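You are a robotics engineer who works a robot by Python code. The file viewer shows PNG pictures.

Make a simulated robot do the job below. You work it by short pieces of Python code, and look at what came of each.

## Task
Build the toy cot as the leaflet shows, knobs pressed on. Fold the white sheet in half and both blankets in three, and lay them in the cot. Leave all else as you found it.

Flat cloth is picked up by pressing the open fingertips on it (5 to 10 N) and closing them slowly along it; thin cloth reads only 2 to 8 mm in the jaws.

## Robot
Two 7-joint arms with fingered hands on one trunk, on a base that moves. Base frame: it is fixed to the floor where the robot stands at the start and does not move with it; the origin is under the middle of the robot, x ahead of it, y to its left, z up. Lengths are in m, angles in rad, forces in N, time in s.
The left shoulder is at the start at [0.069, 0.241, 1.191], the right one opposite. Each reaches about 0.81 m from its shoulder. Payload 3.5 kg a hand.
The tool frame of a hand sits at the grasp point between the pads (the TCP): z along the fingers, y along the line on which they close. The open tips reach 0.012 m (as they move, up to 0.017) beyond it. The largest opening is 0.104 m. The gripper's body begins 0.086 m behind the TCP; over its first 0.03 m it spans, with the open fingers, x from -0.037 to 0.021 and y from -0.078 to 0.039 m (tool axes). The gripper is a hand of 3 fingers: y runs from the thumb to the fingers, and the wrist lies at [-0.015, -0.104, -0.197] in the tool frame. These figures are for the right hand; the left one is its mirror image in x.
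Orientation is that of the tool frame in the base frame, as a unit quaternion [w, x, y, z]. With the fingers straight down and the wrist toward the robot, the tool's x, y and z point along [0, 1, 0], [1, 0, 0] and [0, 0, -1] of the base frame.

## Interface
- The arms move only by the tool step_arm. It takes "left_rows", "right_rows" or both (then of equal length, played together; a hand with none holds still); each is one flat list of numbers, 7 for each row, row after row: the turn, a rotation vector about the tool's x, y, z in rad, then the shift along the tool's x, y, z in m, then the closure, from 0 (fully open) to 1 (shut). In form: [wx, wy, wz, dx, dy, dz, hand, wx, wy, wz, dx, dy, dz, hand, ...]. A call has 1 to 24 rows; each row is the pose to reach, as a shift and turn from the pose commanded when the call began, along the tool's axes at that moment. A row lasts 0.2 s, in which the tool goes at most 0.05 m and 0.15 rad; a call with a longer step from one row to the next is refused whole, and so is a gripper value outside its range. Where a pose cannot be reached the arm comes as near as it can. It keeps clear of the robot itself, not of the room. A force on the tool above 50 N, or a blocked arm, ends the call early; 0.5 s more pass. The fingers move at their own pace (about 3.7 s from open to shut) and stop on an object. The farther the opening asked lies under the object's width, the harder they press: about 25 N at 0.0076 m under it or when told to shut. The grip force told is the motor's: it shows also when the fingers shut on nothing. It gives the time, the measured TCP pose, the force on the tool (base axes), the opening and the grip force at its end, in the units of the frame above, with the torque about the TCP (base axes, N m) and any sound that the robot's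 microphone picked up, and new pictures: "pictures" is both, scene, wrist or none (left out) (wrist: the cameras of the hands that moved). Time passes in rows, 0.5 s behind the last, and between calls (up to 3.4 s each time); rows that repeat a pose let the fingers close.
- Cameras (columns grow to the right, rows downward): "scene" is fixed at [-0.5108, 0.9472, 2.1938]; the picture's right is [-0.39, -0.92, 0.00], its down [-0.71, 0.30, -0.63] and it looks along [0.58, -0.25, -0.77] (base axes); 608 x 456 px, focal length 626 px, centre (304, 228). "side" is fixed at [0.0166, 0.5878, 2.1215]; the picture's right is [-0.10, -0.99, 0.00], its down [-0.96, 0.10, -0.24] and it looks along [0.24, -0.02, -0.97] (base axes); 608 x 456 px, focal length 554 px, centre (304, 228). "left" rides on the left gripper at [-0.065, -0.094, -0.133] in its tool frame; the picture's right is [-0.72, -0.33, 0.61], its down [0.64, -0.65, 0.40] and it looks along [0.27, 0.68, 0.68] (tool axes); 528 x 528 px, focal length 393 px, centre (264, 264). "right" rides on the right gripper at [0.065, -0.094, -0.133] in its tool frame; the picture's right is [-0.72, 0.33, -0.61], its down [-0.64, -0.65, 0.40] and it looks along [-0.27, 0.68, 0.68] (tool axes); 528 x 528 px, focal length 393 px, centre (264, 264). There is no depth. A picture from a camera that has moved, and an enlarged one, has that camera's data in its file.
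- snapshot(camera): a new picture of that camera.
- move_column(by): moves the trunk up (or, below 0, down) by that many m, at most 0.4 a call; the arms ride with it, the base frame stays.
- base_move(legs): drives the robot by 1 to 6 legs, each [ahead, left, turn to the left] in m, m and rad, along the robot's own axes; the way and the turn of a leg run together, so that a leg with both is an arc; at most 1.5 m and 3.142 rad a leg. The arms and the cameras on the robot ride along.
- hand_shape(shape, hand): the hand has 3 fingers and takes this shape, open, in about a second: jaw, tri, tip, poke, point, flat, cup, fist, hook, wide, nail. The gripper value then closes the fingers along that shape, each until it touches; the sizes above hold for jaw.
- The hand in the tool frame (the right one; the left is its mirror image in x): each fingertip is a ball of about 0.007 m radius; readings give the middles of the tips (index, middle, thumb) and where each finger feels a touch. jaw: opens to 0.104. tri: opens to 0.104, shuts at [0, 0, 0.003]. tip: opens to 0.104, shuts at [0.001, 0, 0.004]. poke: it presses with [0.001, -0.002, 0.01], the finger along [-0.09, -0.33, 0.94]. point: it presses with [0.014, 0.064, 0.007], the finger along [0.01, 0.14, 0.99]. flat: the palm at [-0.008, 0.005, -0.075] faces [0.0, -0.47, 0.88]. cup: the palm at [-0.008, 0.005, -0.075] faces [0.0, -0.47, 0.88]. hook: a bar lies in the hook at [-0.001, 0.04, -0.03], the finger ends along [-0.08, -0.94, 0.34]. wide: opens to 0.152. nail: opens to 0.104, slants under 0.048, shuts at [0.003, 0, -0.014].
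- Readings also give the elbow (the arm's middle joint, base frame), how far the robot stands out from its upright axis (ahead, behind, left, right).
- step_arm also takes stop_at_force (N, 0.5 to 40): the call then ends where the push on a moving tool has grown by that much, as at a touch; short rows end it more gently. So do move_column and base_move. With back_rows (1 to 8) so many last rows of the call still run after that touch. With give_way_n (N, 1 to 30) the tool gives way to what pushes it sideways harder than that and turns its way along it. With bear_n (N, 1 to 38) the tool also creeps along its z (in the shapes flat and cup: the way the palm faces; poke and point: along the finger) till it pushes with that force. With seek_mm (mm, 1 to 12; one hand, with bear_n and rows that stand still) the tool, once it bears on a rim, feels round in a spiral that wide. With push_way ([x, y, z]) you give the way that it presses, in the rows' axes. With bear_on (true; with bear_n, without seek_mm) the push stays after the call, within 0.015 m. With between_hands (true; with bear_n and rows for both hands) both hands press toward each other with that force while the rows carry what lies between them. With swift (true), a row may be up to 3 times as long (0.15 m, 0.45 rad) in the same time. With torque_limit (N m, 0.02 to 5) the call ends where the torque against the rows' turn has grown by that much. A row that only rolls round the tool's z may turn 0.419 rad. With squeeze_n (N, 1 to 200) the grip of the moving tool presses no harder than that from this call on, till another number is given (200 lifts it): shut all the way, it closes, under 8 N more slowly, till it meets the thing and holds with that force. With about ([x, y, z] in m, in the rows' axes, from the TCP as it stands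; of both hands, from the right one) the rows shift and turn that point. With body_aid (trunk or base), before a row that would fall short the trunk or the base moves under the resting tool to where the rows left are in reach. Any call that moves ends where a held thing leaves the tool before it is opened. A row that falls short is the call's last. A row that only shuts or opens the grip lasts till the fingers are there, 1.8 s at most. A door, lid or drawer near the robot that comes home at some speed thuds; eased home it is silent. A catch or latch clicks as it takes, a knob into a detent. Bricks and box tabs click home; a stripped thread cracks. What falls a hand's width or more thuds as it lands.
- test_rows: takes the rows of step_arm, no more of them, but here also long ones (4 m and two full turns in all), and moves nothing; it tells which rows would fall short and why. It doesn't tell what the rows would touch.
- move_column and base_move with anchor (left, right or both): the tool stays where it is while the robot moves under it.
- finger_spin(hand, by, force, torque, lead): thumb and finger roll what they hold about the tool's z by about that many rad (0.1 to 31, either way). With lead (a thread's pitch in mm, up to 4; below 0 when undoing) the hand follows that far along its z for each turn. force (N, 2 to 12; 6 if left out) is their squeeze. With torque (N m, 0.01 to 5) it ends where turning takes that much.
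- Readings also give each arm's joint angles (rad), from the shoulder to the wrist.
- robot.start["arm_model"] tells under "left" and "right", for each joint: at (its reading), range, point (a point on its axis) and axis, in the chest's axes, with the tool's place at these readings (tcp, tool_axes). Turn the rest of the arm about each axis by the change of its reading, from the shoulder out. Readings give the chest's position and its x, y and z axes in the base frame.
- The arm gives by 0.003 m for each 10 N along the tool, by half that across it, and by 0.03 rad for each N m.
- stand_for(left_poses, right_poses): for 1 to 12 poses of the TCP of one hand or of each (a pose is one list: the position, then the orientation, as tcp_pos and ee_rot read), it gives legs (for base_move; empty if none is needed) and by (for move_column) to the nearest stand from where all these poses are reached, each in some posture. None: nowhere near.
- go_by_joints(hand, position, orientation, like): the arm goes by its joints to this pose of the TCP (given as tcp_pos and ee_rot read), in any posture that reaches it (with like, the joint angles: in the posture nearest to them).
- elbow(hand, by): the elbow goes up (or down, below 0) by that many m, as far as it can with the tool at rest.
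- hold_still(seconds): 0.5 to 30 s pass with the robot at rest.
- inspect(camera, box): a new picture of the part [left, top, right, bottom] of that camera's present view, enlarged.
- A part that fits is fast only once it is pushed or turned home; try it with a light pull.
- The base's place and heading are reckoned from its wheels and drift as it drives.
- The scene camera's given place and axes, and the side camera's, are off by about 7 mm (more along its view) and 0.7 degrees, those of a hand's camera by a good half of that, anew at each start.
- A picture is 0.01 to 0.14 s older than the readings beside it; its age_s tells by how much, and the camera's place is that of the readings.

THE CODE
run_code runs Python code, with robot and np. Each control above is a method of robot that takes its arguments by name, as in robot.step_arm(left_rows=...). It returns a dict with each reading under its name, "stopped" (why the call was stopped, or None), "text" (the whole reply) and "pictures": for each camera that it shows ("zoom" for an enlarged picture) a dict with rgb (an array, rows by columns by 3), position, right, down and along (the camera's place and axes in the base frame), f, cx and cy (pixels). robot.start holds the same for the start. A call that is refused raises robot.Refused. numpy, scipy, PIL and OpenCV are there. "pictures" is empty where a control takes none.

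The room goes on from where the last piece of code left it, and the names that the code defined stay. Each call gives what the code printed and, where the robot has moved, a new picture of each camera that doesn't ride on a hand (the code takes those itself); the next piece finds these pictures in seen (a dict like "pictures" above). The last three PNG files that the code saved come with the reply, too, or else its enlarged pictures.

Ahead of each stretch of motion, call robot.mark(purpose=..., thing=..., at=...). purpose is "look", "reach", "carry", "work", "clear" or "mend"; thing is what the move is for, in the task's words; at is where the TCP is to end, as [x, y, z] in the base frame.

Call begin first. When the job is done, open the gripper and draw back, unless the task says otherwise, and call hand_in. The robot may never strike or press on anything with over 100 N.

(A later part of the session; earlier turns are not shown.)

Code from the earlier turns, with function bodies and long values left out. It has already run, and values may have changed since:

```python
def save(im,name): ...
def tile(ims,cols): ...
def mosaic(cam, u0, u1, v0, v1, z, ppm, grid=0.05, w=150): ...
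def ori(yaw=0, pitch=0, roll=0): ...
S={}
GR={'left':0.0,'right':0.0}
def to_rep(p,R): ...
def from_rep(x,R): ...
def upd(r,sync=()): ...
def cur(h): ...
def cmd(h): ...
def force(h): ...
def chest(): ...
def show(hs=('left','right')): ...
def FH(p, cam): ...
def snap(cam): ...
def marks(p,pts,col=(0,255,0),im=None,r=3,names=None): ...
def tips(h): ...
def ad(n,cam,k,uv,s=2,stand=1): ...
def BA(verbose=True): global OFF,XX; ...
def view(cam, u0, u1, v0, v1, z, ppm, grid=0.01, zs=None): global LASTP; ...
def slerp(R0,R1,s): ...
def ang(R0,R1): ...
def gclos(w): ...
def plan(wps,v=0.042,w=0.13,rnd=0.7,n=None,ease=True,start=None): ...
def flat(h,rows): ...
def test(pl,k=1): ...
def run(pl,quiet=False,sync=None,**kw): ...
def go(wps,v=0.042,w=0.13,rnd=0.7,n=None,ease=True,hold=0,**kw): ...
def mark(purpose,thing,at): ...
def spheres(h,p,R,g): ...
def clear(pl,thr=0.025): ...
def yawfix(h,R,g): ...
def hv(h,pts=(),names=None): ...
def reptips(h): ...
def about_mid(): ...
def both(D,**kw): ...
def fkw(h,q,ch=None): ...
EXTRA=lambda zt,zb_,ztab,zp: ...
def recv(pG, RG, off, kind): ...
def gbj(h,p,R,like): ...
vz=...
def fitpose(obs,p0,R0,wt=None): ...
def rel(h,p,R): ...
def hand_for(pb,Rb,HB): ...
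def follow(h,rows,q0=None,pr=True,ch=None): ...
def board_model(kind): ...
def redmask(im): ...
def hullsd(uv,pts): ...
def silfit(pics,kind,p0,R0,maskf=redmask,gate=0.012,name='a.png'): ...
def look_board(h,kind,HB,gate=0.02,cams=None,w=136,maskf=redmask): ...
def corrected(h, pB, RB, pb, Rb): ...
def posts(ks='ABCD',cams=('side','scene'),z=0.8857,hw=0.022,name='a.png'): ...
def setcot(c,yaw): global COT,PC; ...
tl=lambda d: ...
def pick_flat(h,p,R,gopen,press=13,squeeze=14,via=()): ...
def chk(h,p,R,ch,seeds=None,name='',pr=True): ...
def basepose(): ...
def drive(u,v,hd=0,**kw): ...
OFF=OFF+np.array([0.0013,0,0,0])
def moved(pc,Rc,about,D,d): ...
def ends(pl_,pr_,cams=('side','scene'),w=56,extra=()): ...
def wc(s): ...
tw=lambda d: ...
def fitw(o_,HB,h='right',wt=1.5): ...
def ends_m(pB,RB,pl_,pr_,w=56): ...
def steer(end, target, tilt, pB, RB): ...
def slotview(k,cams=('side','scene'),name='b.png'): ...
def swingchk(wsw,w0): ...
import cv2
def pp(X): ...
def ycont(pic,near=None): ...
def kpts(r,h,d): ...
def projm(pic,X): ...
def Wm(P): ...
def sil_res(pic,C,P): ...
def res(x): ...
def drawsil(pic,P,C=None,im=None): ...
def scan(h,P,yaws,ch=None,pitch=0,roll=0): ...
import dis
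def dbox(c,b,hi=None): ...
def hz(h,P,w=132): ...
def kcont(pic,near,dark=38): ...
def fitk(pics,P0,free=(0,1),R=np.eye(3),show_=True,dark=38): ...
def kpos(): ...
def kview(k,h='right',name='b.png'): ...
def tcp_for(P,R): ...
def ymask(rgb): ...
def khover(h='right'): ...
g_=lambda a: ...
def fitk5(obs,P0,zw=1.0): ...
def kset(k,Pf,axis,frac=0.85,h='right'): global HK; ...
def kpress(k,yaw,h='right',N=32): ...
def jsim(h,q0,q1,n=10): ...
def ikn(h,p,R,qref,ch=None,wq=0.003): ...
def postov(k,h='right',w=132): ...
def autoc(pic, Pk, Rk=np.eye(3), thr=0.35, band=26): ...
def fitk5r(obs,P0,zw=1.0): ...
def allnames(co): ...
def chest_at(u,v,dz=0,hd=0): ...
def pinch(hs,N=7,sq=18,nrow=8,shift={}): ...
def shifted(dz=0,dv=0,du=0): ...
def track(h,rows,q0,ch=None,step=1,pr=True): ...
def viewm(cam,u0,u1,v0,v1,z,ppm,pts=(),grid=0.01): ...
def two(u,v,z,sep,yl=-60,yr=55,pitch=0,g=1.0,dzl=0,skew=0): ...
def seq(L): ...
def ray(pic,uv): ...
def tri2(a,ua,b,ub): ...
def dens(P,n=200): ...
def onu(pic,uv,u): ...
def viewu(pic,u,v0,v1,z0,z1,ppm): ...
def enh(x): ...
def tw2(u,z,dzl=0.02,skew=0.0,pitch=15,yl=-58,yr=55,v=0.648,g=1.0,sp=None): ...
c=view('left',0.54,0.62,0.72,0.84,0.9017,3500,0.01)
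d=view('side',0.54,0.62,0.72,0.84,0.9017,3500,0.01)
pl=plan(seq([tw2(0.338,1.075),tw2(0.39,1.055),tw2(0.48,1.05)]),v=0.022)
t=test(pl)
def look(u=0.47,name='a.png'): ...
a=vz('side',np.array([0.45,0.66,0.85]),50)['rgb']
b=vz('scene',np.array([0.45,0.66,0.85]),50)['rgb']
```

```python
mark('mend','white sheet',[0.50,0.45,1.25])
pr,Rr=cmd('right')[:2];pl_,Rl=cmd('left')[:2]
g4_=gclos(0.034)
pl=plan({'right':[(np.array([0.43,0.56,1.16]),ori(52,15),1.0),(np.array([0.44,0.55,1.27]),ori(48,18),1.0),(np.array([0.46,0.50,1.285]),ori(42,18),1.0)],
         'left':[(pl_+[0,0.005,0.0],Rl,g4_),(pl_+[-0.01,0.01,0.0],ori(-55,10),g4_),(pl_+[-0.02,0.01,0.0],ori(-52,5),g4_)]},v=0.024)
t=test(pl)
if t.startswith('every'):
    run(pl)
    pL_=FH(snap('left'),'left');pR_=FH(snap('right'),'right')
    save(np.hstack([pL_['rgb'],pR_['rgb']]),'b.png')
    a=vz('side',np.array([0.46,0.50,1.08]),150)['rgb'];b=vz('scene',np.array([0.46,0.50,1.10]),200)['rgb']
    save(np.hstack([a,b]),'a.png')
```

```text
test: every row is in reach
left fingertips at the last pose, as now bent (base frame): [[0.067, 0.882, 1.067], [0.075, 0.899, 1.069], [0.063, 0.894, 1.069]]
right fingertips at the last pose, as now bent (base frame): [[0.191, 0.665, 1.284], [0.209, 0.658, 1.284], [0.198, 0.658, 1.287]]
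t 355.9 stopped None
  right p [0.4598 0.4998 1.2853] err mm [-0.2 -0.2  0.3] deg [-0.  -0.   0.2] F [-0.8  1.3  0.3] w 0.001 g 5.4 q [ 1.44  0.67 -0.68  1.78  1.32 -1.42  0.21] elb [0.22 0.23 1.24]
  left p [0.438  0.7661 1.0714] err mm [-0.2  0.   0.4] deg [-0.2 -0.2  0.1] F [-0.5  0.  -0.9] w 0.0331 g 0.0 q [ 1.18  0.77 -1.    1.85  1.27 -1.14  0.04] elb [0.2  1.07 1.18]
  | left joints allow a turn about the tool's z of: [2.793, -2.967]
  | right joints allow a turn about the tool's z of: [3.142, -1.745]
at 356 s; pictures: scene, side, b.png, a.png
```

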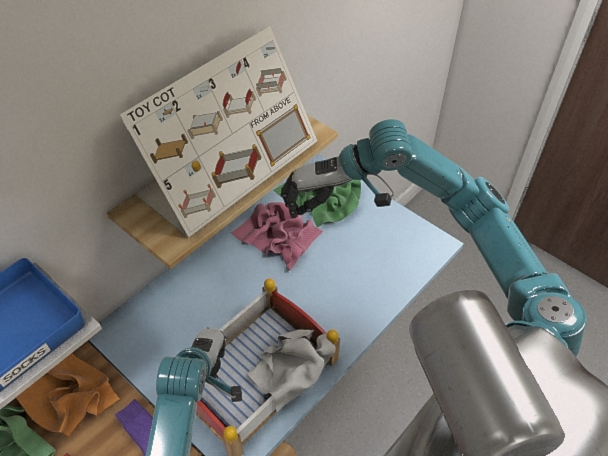

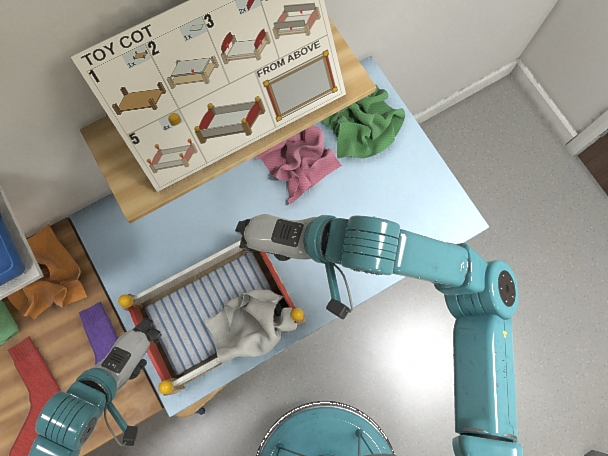

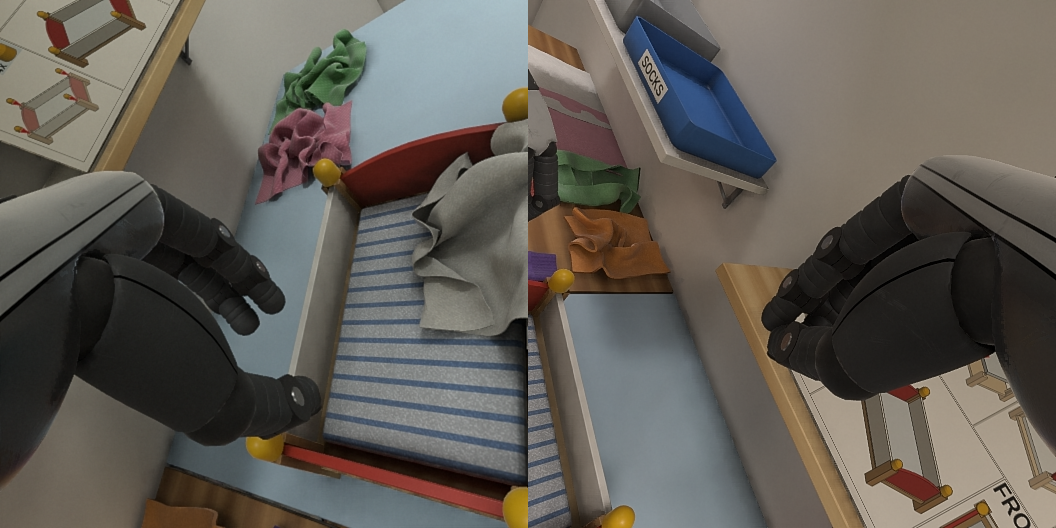

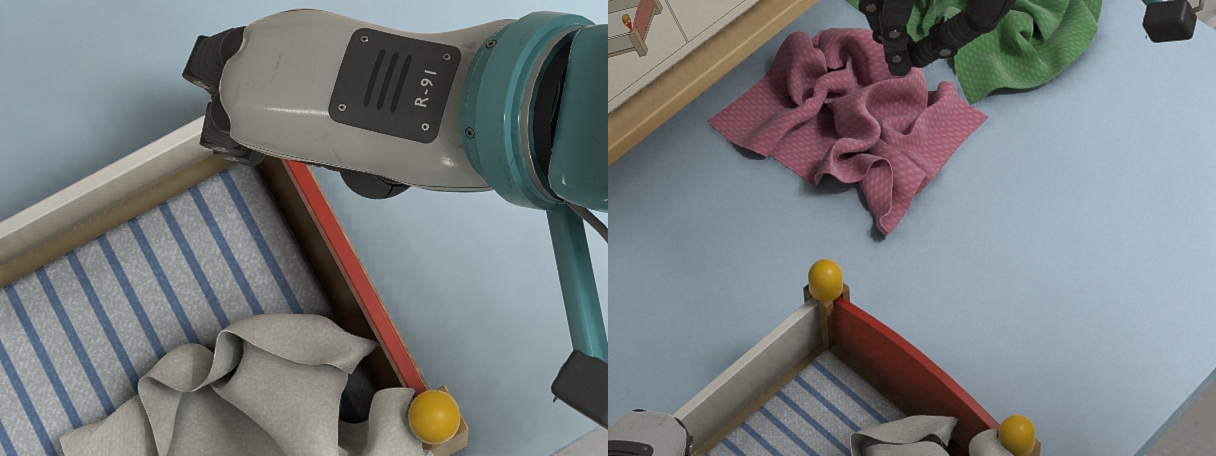

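```python
a=vz('side',np.array([0.41,0.59,0.86]),110)['rgb'];b=vz('scene',np.array([0.40,0.59,0.86]),100)['rgb']
save(cv2.resize(a,None,fx=1.7,fy=1.7,interpolation=cv2.INTER_CUBIC),'a.png');save(cv2.resize(g_(b),None,fx=1.7,fy=1.7,interpolation=cv2.INTER_CUBIC),'b.png')
posts('ABCD',name='c.png')
```

```text
at 356 s; pictures: a.png, b.png, c.png
```

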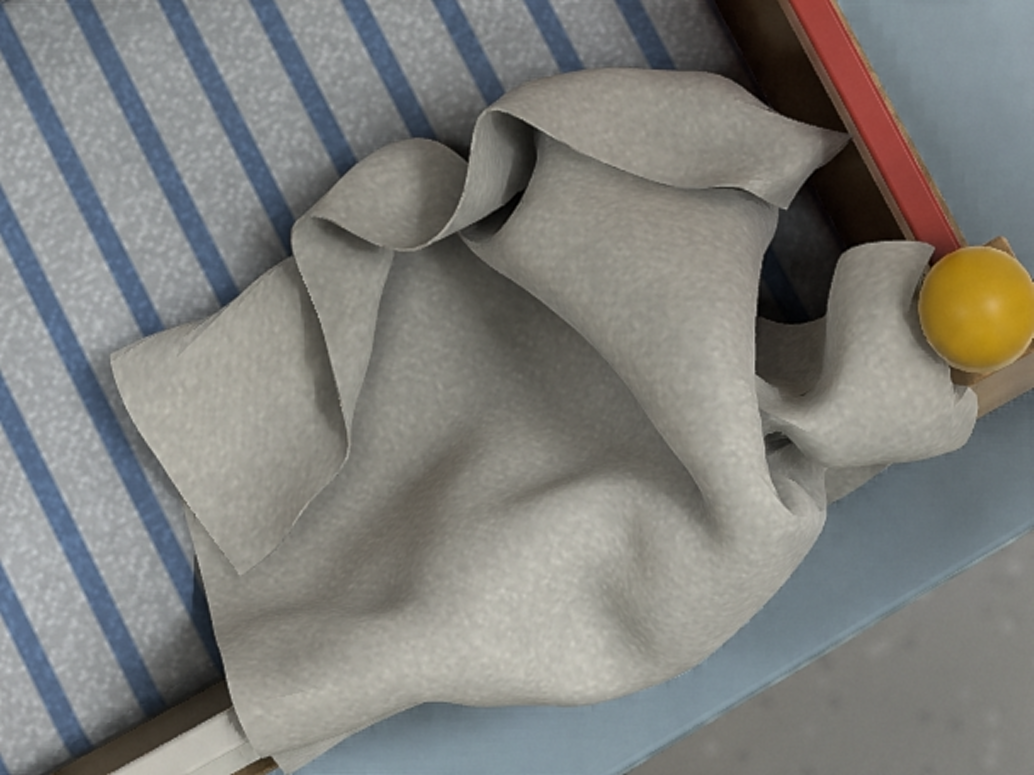

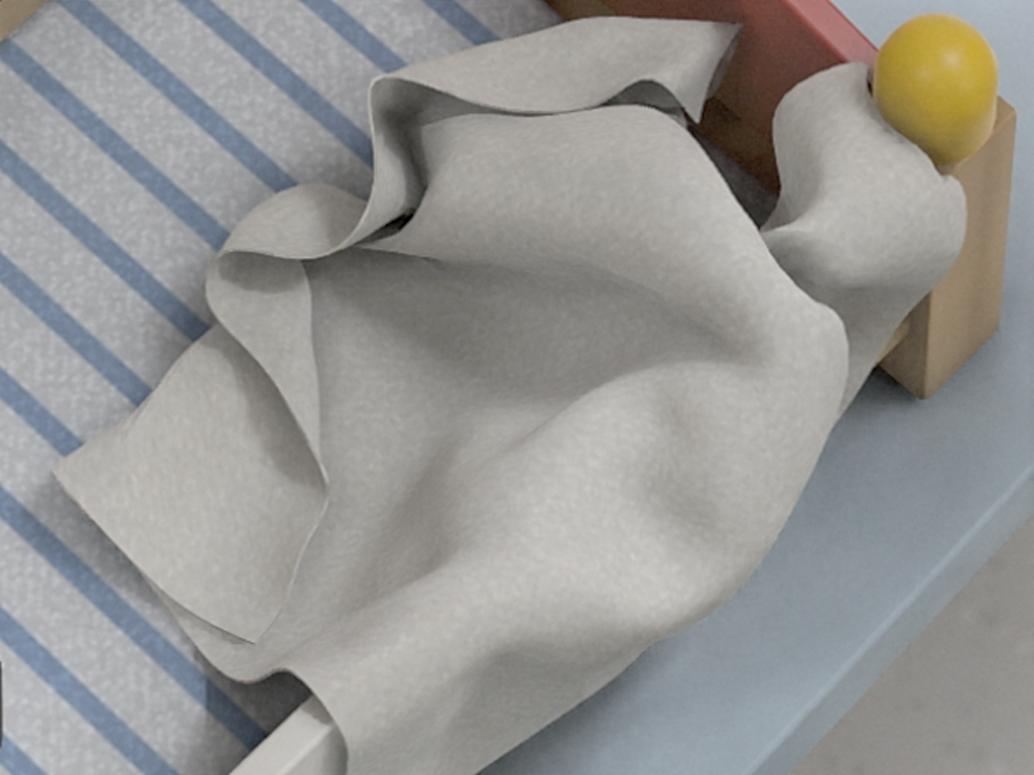

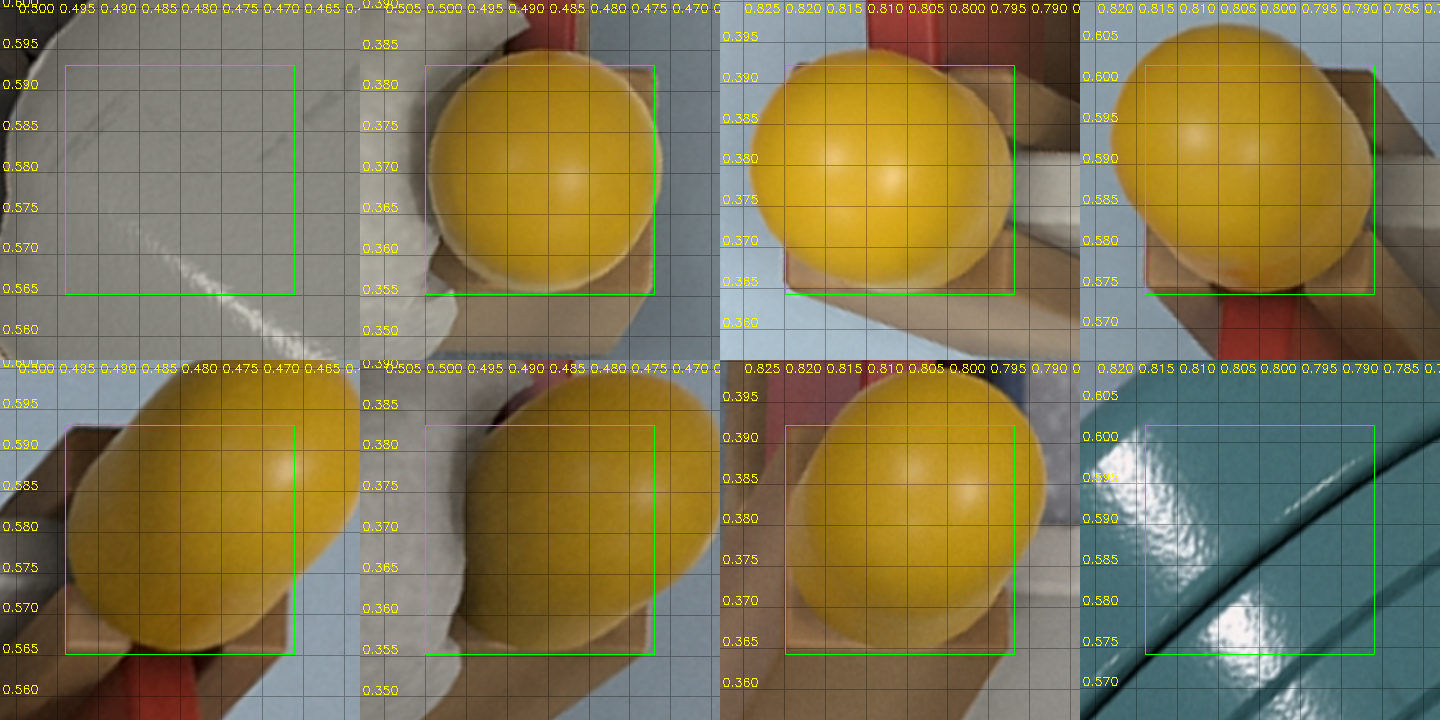

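```python
print([round(r_[2],4) for r_ in pl['right']]);print(GR)
print(S['text'])
ins=[(i.opname,i.argrepr) for i in dis.get_instructions(run)]
print([a for o,a in ins if a and o.startswith(('LOAD','STORE'))])
```

```text
[1.0, 1.0, 1.0, 1.0, 1.0, 1.0, 1.0, 1.0, 1.0, 1.0, 1.0, 1.0, 1.0, 1.0]
{'left': 0.673076923076923, 'right': 1.0}
t: 355.9
left_tcp_pos: [0.0674, 0.8904, 1.0715]
left_ee_rot: [0.039, 0.854, 0.518, 0.024]
left_wrist_force: [-0.5, -0.2, -0.9]
left_wrist_torque: [0.0, -0.1, 0.03]
left_width: 0.0331
left_grasp_force: 0.0
left_shape: jaw
left_fingertips: [[-0.0061, 0.0235, 0.0032], [0.0109, 0.0238, 0.004], [-0.0003, -0.025, 0.0035]]
left_joint angles: [1.185, 0.766, -1.004, 1.848, 1.274, -1.138, 0.044]
left_elbow: [-0.28, 1.07, 1.183]
right_tcp_pos: [0.1973, 0.657, 1.2854]
right_ee_rot: [0.032, 0.2, 0.967, 0.153]
right_wrist_force: [-1.3, 0.8, 0.3]
right_wrist_torque: [-0.15, -0.11, -0.15]
right_width: 0.001
right_grasp_force: 5.4
right_shape: jaw
right_fingertips: [[0.0068, 0.0072, 0.0035], [-0.0116, 0.0057, 0.0042], [-0.0012, -0.0036, 0.0007]]
right_joint angles: [1.445, 0.674, -0.675, 1.785, 1.316, -1.415, 0.208]
right_elbow: [0.096, 0.31, 1.245]
left joints allow a turn about the tool's z of: [2.793, -2.967]
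right joints allow a turn about the tool's z of: [3.142, -1.745]
trunk travel left (down, up): [-0.369, 0.385]
robot x, y, heading: [-0.3407, 0.5621, 0.428]
stands out: [0.57, 0.24, 0.51, 0.49]
chest position: [-0.317, 0.5787, 1.2753]
chest axes: [[0.9086, 0.4101, -0.0787], [-0.4114, 0.9114, 0.0], [0.0717, 0.0324, 0.9969]]
['list + NULL', 'pl', 'hs', 'len + NULL', 'pl, hs', '0', 'n', 'int + NULL', 'np', 'ceil + NULL|self', 'n', '24', 'parts', 'np', 'linspace + NULL|self', '0', 'n, parts', '1', 'round + NULL|self', 'astype + NULL|self', 'int', 'b', 'range + NULL', 'parts', 'i', 'robot', 'step_arm', '()', 'hs', 'h', 'h, h', "'_rows'", 'flat + NULL', 'h, pl', 'h', 'b, i', 'b, i', '1', 'h', 'kw', 'r', 'upd + NULL', 'r', 'r', "'stopped'", 'None', 'bad', 'hs', 'h', 'pl, h', 'b, i', '1', '1', 'p, R', 'g', 'to_rep + NULL', 'p, R', 'CMD', 'h', 'g', 'GR', 'h', 'np', 'linalg', 'norm + NULL|self', 'CMD', 'h', '0', 'S', 'h', "'_tcp_pos'", '0.006', 'kw', 'get + NULL|self', "'bear_n'", 'True', 'bad', 'bad', 'kw', 'get + NULL|self', "'bear_n'", 'sync', 'upd + NULL', 'r, hs', 'bad', 'quiet', 'bad', 'show + NULL', 'hs', 'r', 'h']
at 356 s; pictures: none, as the robot has not moved
```

```python
a=vz('side',np.array([0.365,0.70,0.85]),40)['rgb'];b=vz('scene',np.array([0.365,0.69,0.845]),44)['rgb']
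c=vz('side',np.array([0.355,0.53,0.84]),40)['rgb'];d=vz('scene',np.array([0.355,0.55,0.83]),44)['rgb']
save(tile([a,g_(b),c,g_(d)],2),'a.png')
save(g_(vz('scene',np.array([0.365,0.62,0.84]),110)['rgb']),'b.png')
```

```text
at 356 s; pictures: a.png, b.png
```

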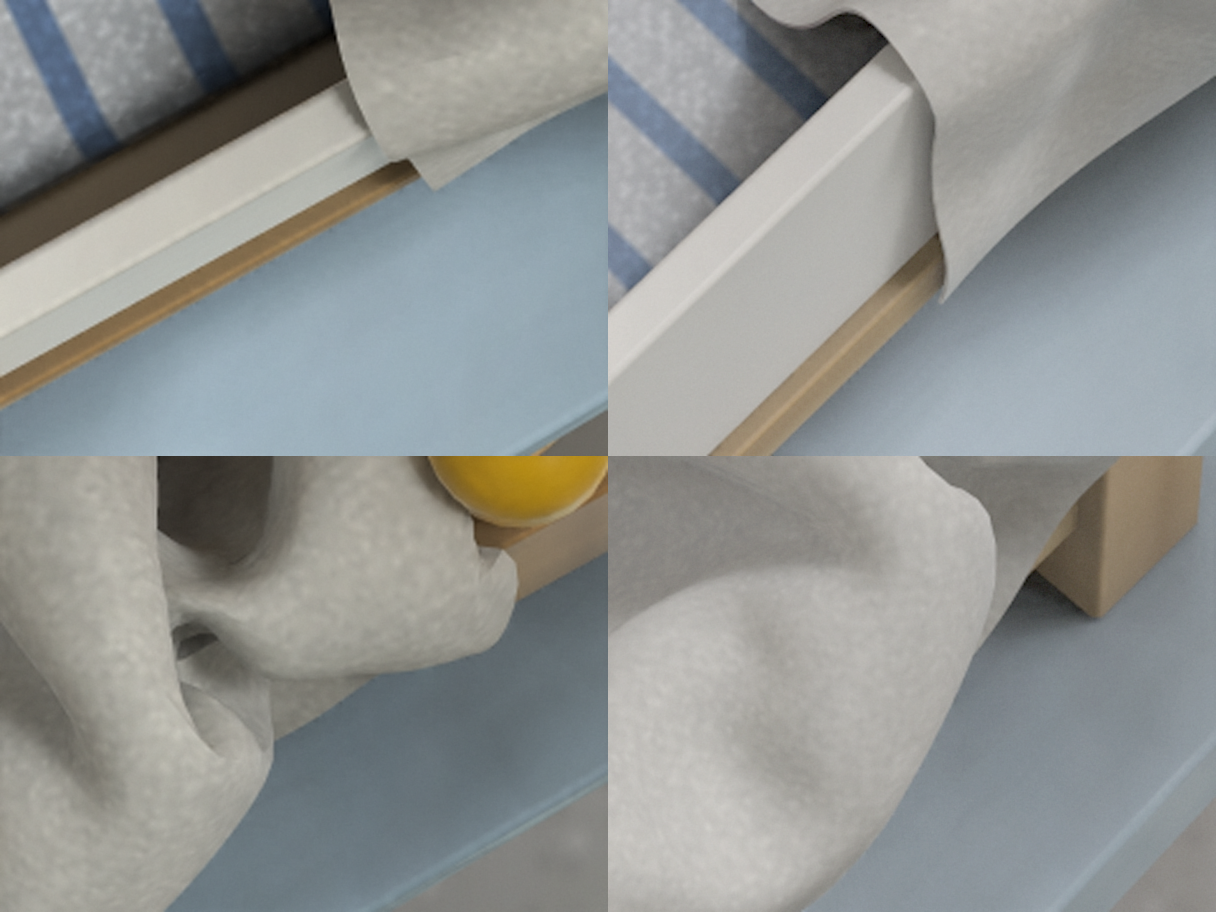

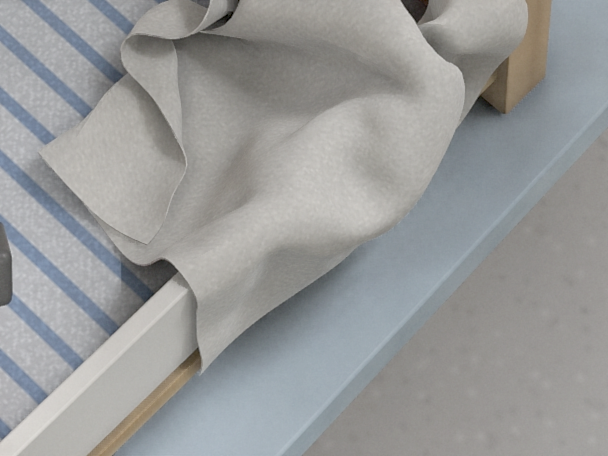

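```python
a=vz('side',np.array([0.41,0.59,0.86]),110);b=vz('scene',np.array([0.40,0.59,0.86]),100)
k=1/1.7
for n_,x,y in [('H',(785,208),(700,122)),('V',(850,138),(741,22)),('e1',(490,110),(372,80)),('e2',(740,188),(650,80)),('e3',(620,170),(520,113)),('e4',(300,220),(222,255)),('N',(240,572),(256,642)),('e5',(345,465),(327,485)),('fold',(111,355),(52,472))]:
    print(n_,tri2(a,np.array(x)*k,b,np.array(y)*k))
save(view('side',0.38,0.52,0.48,0.70,0.865,4500,0.01),'a.png')
save(g_(hz('left',np.array([0.46,0.55,0.86]),176)['rgb']),'b.png')
```

```text
H (array([0.417 , 0.5127, 0.8601]), np.float64(0.0007787532494846191))
V (array([0.4228, 0.4912, 0.8712]), np.float64(0.0001879179971129838))
e1 (array([0.4714, 0.5631, 0.881 ]), np.float64(0.0012931368202845604))
e2 (array([0.4247, 0.5203, 0.88  ]), np.float64(0.0006476642003812043))
e3 (array([0.4443, 0.5431, 0.8718]), np.float64(0.0008448393521208571))
e4 (array([0.4717, 0.6149, 0.8702]), np.float64(0.001796867059873796))
N (array([0.4089, 0.6695, 0.8462]), np.float64(0.0006581224062966691))
e5 (array([0.418 , 0.6351, 0.8578]), np.float64(0.0014675641896374268))
fold (array([0.4701, 0.6719, 0.8497]), np.float64(0.00046137616120202655))
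at 356 s; pictures: a.png, b.png
```

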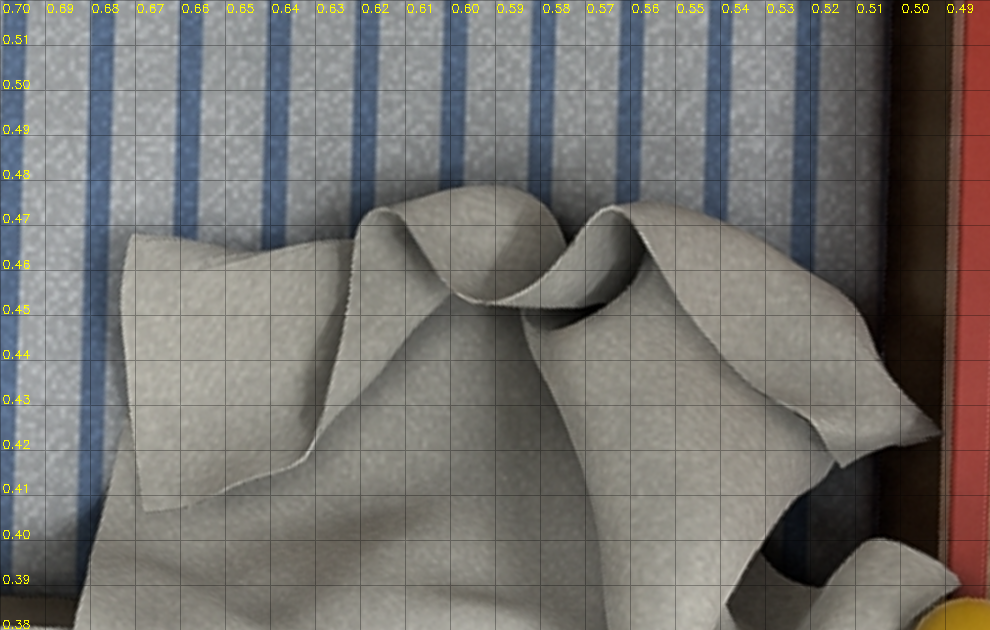

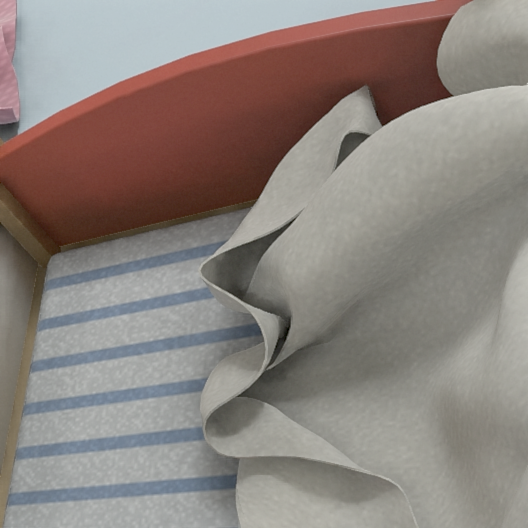

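```python
g45=gclos(0.046)
R=ori(8,0)
Pg=np.array([0.464,0.590,0.855])
pl=plan({'right':[(np.array([0.465,0.56,1.05]),ori(20,6),g45),(Pg+[0,0,0.06],R,g45),(Pg,R,g45)]},v=0.042)
t=test(pl);clear(pl,0.02);clear({'right':pl['right'],'left':[(*cmd('left')[:2],GR['left'])]*len(pl['right'])},0.02)
track('right',pl['right'],S['right_joint angles'],None,4)
```

```text
test: every row is in reach
right fingertips at the last pose, as now bent (base frame): [[0.165, 0.751, 0.851], [0.174, 0.735, 0.851], [0.16, 0.738, 0.854]]
rows 12 close: {('right', 'plate'): (0.007, 'tip', 11)}
rows 12 close: {('right', 'plate'): (0.007, 'tip', 11)}
0 [0.46  0.503 1.271] e 0.0 [ 1.42  0.67 -0.69  1.81  1.28 -1.41  0.25] elb [0.22 0.23 1.24] m 0.6 6
4 [0.464 0.544 1.112] e 0.0 [ 1.18  0.58 -0.92  1.93  0.82 -1.39  0.63] elb [0.22 0.25 1.17] m 0.58 4
8 [0.464 0.582 0.949] e 0.0 [ 0.97  0.38 -1.11  1.69  0.44 -1.35  0.91] elb [0.21 0.31 1.1 ] m 0.66 6
11 [0.464 0.59  0.855] e 0.0 [ 0.87  0.3  -1.18  1.46  0.3  -1.17  0.97] elb [0.2  0.34 1.07] m 0.7 2
at 356 s; pictures: scene, side
```

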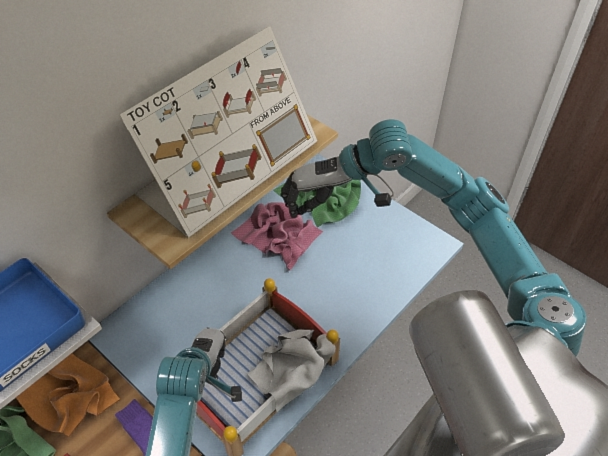

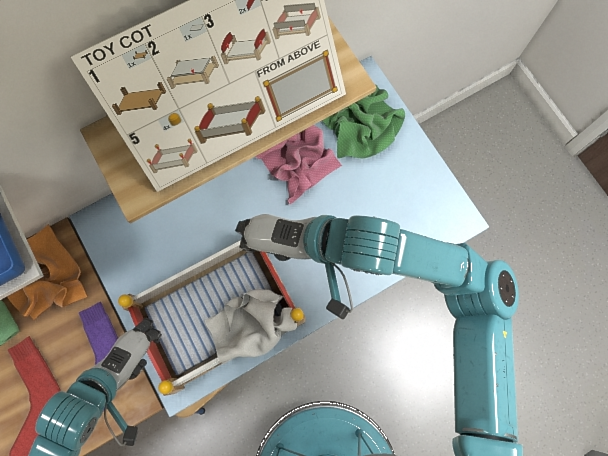

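```python
mark('mend','white sheet',Pg)
run(pl)
print(tips('right'))
i1=g_(hz('right',Pg,200)['rgb'])
go({'right':[(Pg,R,1.0)]},n=2,squeeze_n=25)
print(tips('right'))
i2=g_(hz('right',Pg,200)['rgb'])
save(np.hstack([i1,i2]),'a.png')
```

```text
t 358.6 stopped None
  right p [0.4635 0.5896 0.8549] err mm [-0.5 -0.4 -0.1] deg [ 0.1  0.1 -0.2] F [-0.  -0.3  0.2] w 0.0446 g 0.1 q [ 0.88  0.3  -1.2   1.46  0.31 -1.16  0.99] elb [0.2  0.34 1.07]
  | right joints allow a turn about the tool's z of: [1.396, -1.571]
[[0.4908 0.6001 0.8508]
 [0.495  0.5822 0.8512]
 [0.4335 0.5857 0.8524]]
t 361.5 stopped None
  right p [0.4631 0.5898 0.8551] err mm [-0.9 -0.2  0.1] deg [ 0.1  0.1 -0.2] F [-0.2 -0.   0.3] w 0.0 g 25.2 q [ 0.88  0.3  -1.2   1.46  0.31 -1.16  0.99] elb [0.2  0.33 1.07]
  | left_mean force: [-0.21, -0.44, -0.66]
  | right_mean force: [-0.27, 0.0, 0.31]
  | right joints allow a turn about the tool's z of: [1.396, -1.571]
[[0.4634 0.5967 0.8509]
 [0.4632 0.5777 0.8512]
 [0.4561 0.5886 0.8531]]
at 362 s; pictures: scene, side, a.png
```

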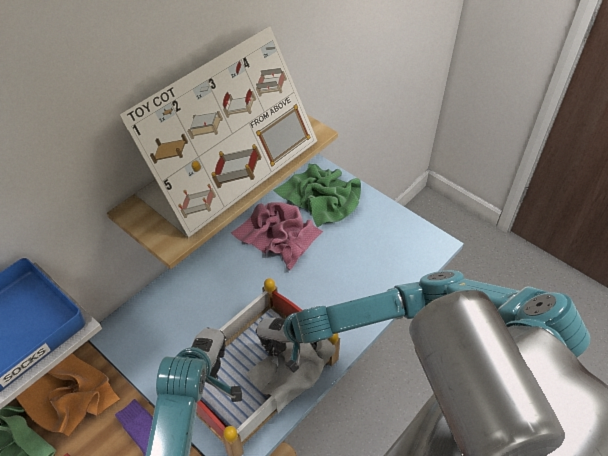

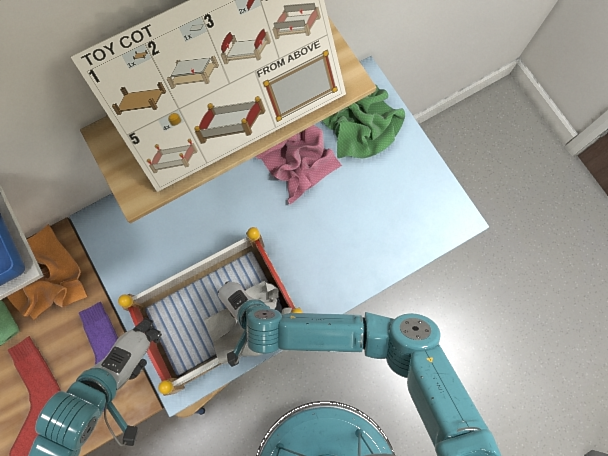

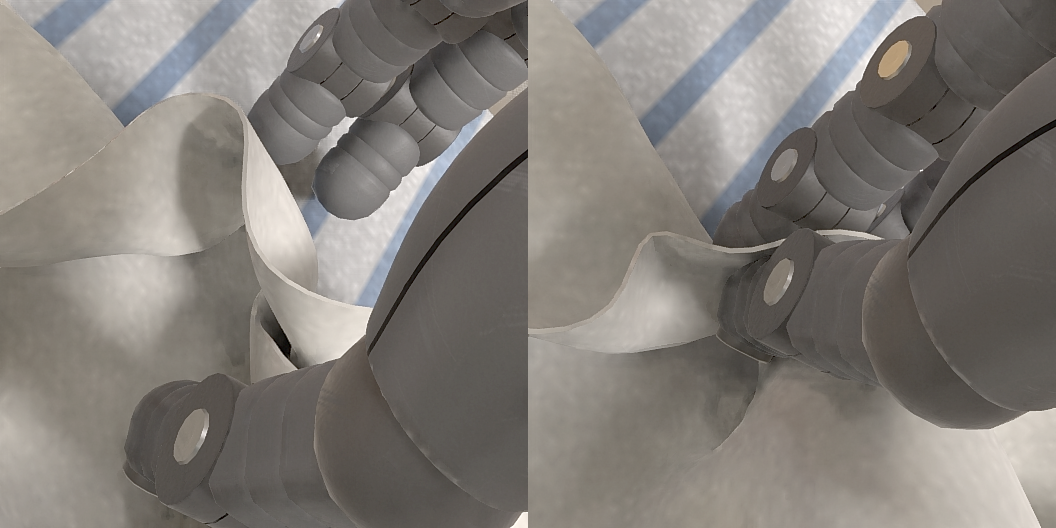

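```python
pl=plan({'right':[(np.array([0.44,0.59,0.95]),ori(10,3),1.0),(np.array([0.37,0.59,1.04]),ori(15,6),1.0),(np.array([0.345,0.585,1.10]),ori(20,8),1.0)]},v=0.022)
t=test(pl);clear({'right':pl['right'],'left':[(*cmd('left')[:2],GR['left'])]*len(pl['right'])},0.03)
if t.startswith('every'):
    run(pl)
    save(g_(vz('scene',np.array([0.37,0.60,0.93]),170)['rgb']),'a.png')
    save(np.hstack([snap('left')['rgb'],snap('right')['rgb']]),'b.png')
```

```text
test: every row is in reach
right fingertips at the last pose, as now bent (base frame): [[0.053, 0.693, 1.096], [0.065, 0.678, 1.096], [0.052, 0.683, 1.096]]
rows 15 close: {('right', 'plate'): (0.0137, 'tip', 0)}
t 364.9 stopped None
  right p [0.3441 0.5846 1.1002] err mm [-0.9 -0.4  0.2] deg [-0.   0.2  0.1] F [-0.5  0.2 -0.3] w 0.0 g 25.0 q [ 1.09  0.47 -0.98  2.35  0.62 -1.8   1.02] elb [0.22 0.28 1.14]
  | right joints allow a turn about the tool's z of: [1.571, -4.189]
at 365 s; pictures: scene, side, a.png, b.png
```

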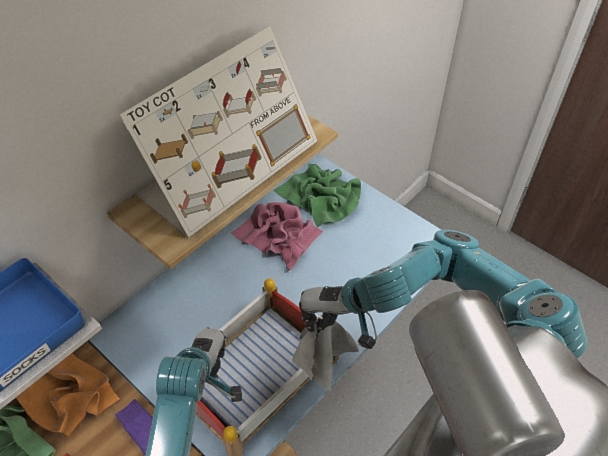

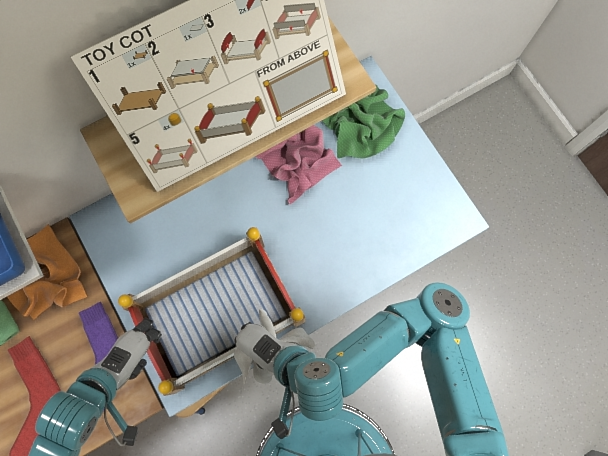

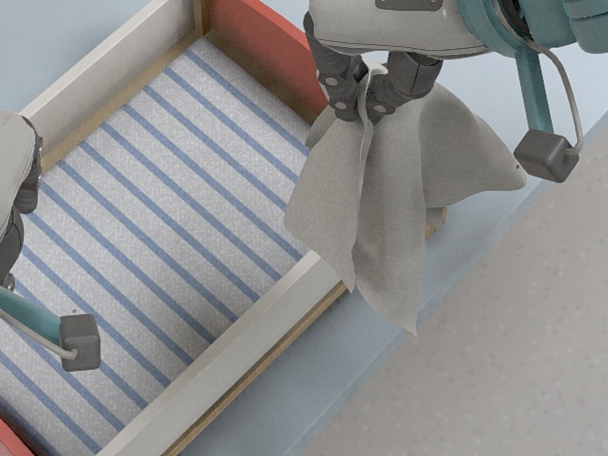

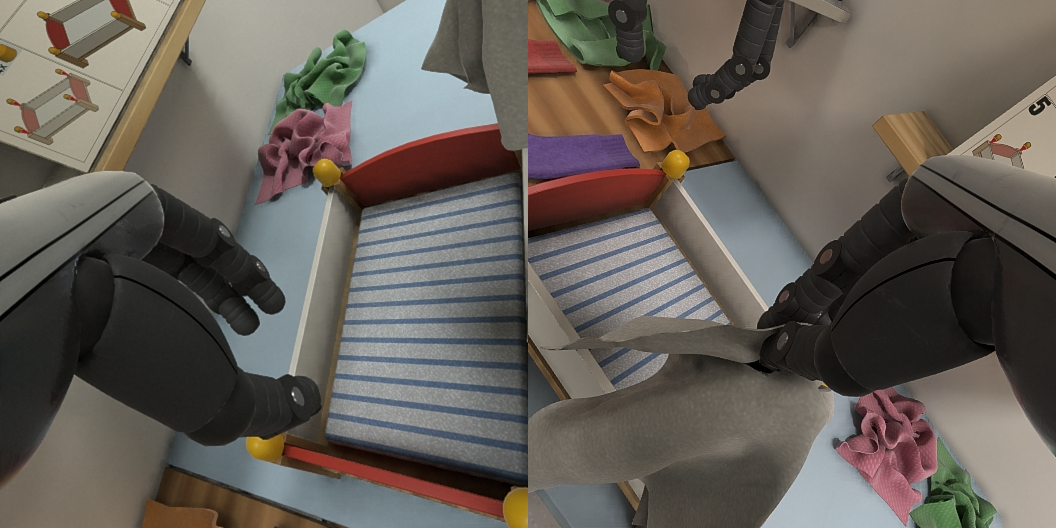

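```python
mark('mend','white sheet',[0.59,0.26,1.08])
pl=plan({'right':[(np.array([0.37,0.585,1.19]),ori(15,12),1.0),(np.array([0.46,0.60,1.20]),ori(10,20),1.0)],
         'left':[(np.array([0.42,0.83,1.06]),ori(-48,5),g4_),(np.array([0.40,0.89,1.03]),ori(-45,3),g4_)]},v=0.028)
t=test(pl);clear(pl,0.03)
if t.startswith('every'):
    run(pl)
    drive(0.0,0.30,0.0)
    save(g_(vz('scene',np.array([0.53,0.26,1.03]),200)['rgb']),'a.png')
    save(np.hstack([snap('left')['rgb'],snap('right')['rgb']]),'b.png')
```

```text
test: every row is in reach
left fingertips at the last pose, as now bent (base frame): [[0.001, 0.973, 1.028], [0.007, 0.989, 1.028], [-0.043, 0.996, 1.026]]
right fingertips at the last pose, as now bent (base frame): [[0.153, 0.755, 1.197], [0.162, 0.739, 1.196], [0.151, 0.745, 1.195]]
rows 9 close: {}
t 367.5 stopped None
  right p [0.4594 0.6004 1.2006] err mm [-0.6  0.4  0.6] deg [-0.  -0.2  0.1] F [-1.5  0.7  0.4] w 0.0 g 26.3 q [ 1.46  0.4  -1.09  1.99  0.6  -1.65  1.1 ] elb [0.26 0.31 1.23]
  left p [0.3998 0.8896 1.0301] err mm [-0.2 -0.4  0.1] deg [-0.  -0.2 -0.2] F [-0.6 -0.7 -0.7] w 0.0331 g 0.1 q [ 0.98  1.15 -0.94  1.98  1.38 -0.98 -0.07] elb [0.1  1.15 1.2 ]
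  | left joints allow a turn about the tool's z of: [2.967, -2.793]
  | right joints allow a turn about the tool's z of: [2.094, -3.665]
t 370.3 stopped None
  left p [0.4674 0.5419 1.0302] err mm [0. 0. 0.] deg [0. 0. 0.] F [-1.   0.3 -0.9] w 0.0331 g 0.0 q [ 0.98  1.15 -0.94  1.98  1.38 -0.98 -0.07] elb [0.17 0.8  1.2 ]
  right p [0.5268 0.2513 1.2005] err mm [0. 0. 0.] deg [0. 0. 0.] F [-0.7  0.8  0.1] w 0.0 g 25.1 q [ 1.46  0.41 -1.09  1.99  0.6  -1.64  1.1 ] elb [ 0.33 -0.04  1.23]
(array([-0.0031,  0.2918]), np.float64(-0.12116382485175221))
at 370 s; pictures: scene, side, a.png, b.png
```

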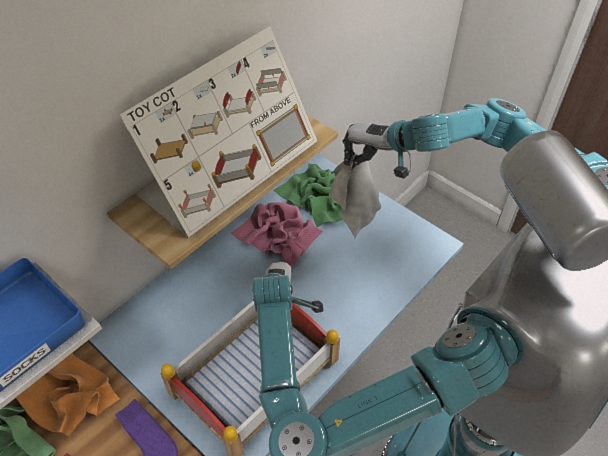

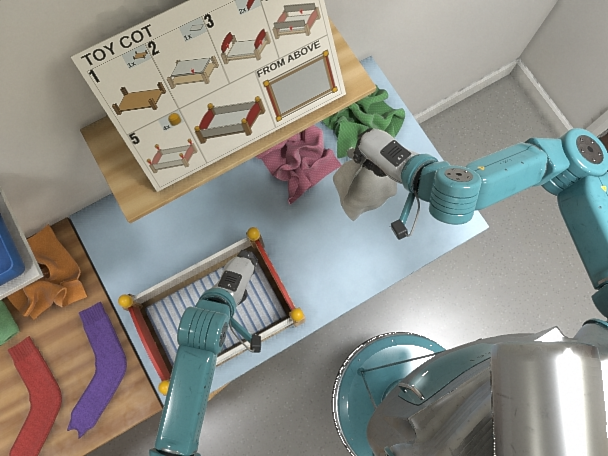

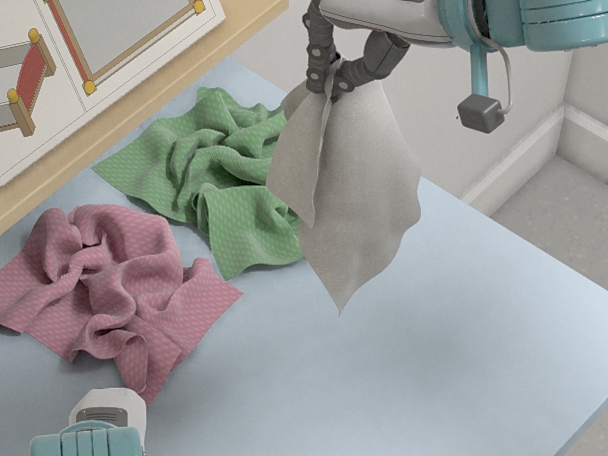

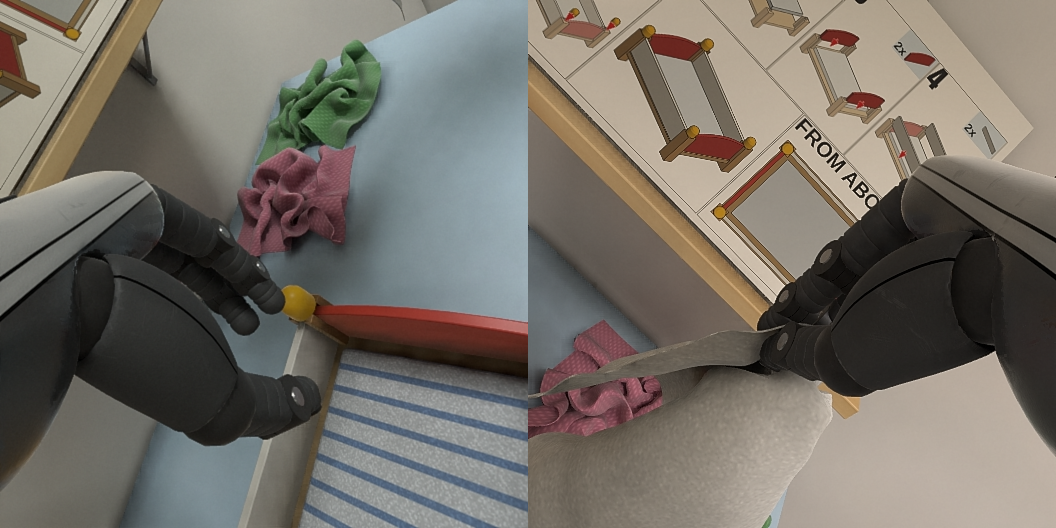

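```python
pl=plan({'right':[(np.array([0.565,0.25,1.03]),ori(8,12),1.0),(np.array([0.50,0.25,0.92]),ori(5,6),1.0),(np.array([0.375,0.25,0.815]),ori(3,0),1.0)]},v=0.028)
t=test(pl);clear(pl,0.03);track('right',pl['right'],S['right_joint angles'],None,4)
def tview(name='a.png',u0=0.32,u1=0.72,v0=0.0,v1=0.48,z=0.783,ppm=1500):
    a=mosaic('side',u0,u1,v0,v1,z,ppm,grid=0.05,w=150);b=mosaic('scene',u0,u1,v0,v1,z,ppm,grid=0.05,w=150)
    save(np.hstack([np.array(a),np.array(b)]),name)
if t.startswith('every'):
    run(pl);tview();save(np.hstack([snap('left')['rgb'],snap('right')['rgb']]),'b.png')
```

```text
test: every row is in reach
right fingertips at the last pose, as now bent (base frame): [[0.221, 0.401, 0.811], [0.228, 0.384, 0.812], [0.217, 0.392, 0.812]]
rows 19 close: {('right', 'table'): (0.024, 'tip', 18)}
0 [0.529 0.251 1.192] e 0.0 [ 1.44  0.41 -1.1   1.99  0.59 -1.63  1.1 ] elb [ 0.33 -0.04  1.23] m 0.38 6
4 [0.552 0.25  1.09 ] e 0.0 [ 1.29  0.41 -1.21  1.86  0.48 -1.47  1.11] elb [ 0.32 -0.04  1.18] m 0.54 6
8 [0.542 0.25  0.991] e 0.0 [ 1.14  0.4  -1.3   1.77  0.38 -1.37  1.17] elb [ 0.3  -0.04  1.14] m 0.64 6
12 [0.482 0.25  0.905] e 0.0 [ 0.97  0.4  -1.39  1.81  0.24 -1.39  1.3 ] elb [ 0.27 -0.04  1.1 ] m 0.62 6
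16 [0.4   0.25  0.836] e 0.0 [ 0.8   0.42 -1.49  1.88  0.09 -1.43  1.44] elb [ 0.24 -0.04  1.06] m 0.58 6
18 [0.375 0.25  0.815] e 0.0 [ 0.75  0.42 -1.53  1.88  0.05 -1.43  1.48] elb [ 0.22 -0.04  1.05] m 0.58 6
t 377.5 stopped None
  right p [0.3745 0.2497 0.8147] err mm [-0.5 -0.3 -0.3] deg [-0.2 -0.1 -0.1] F [-0.1 -0.3 -0.2] w 0.0 g 24.7 q [ 0.74  0.42 -1.52  1.88  0.04 -1.44  1.47] elb [ 0.22 -0.04  1.05]
  | right joints allow a turn about the tool's z of: [1.047, -1.396]
at 377 s; pictures: scene, side, a.png, b.png
```

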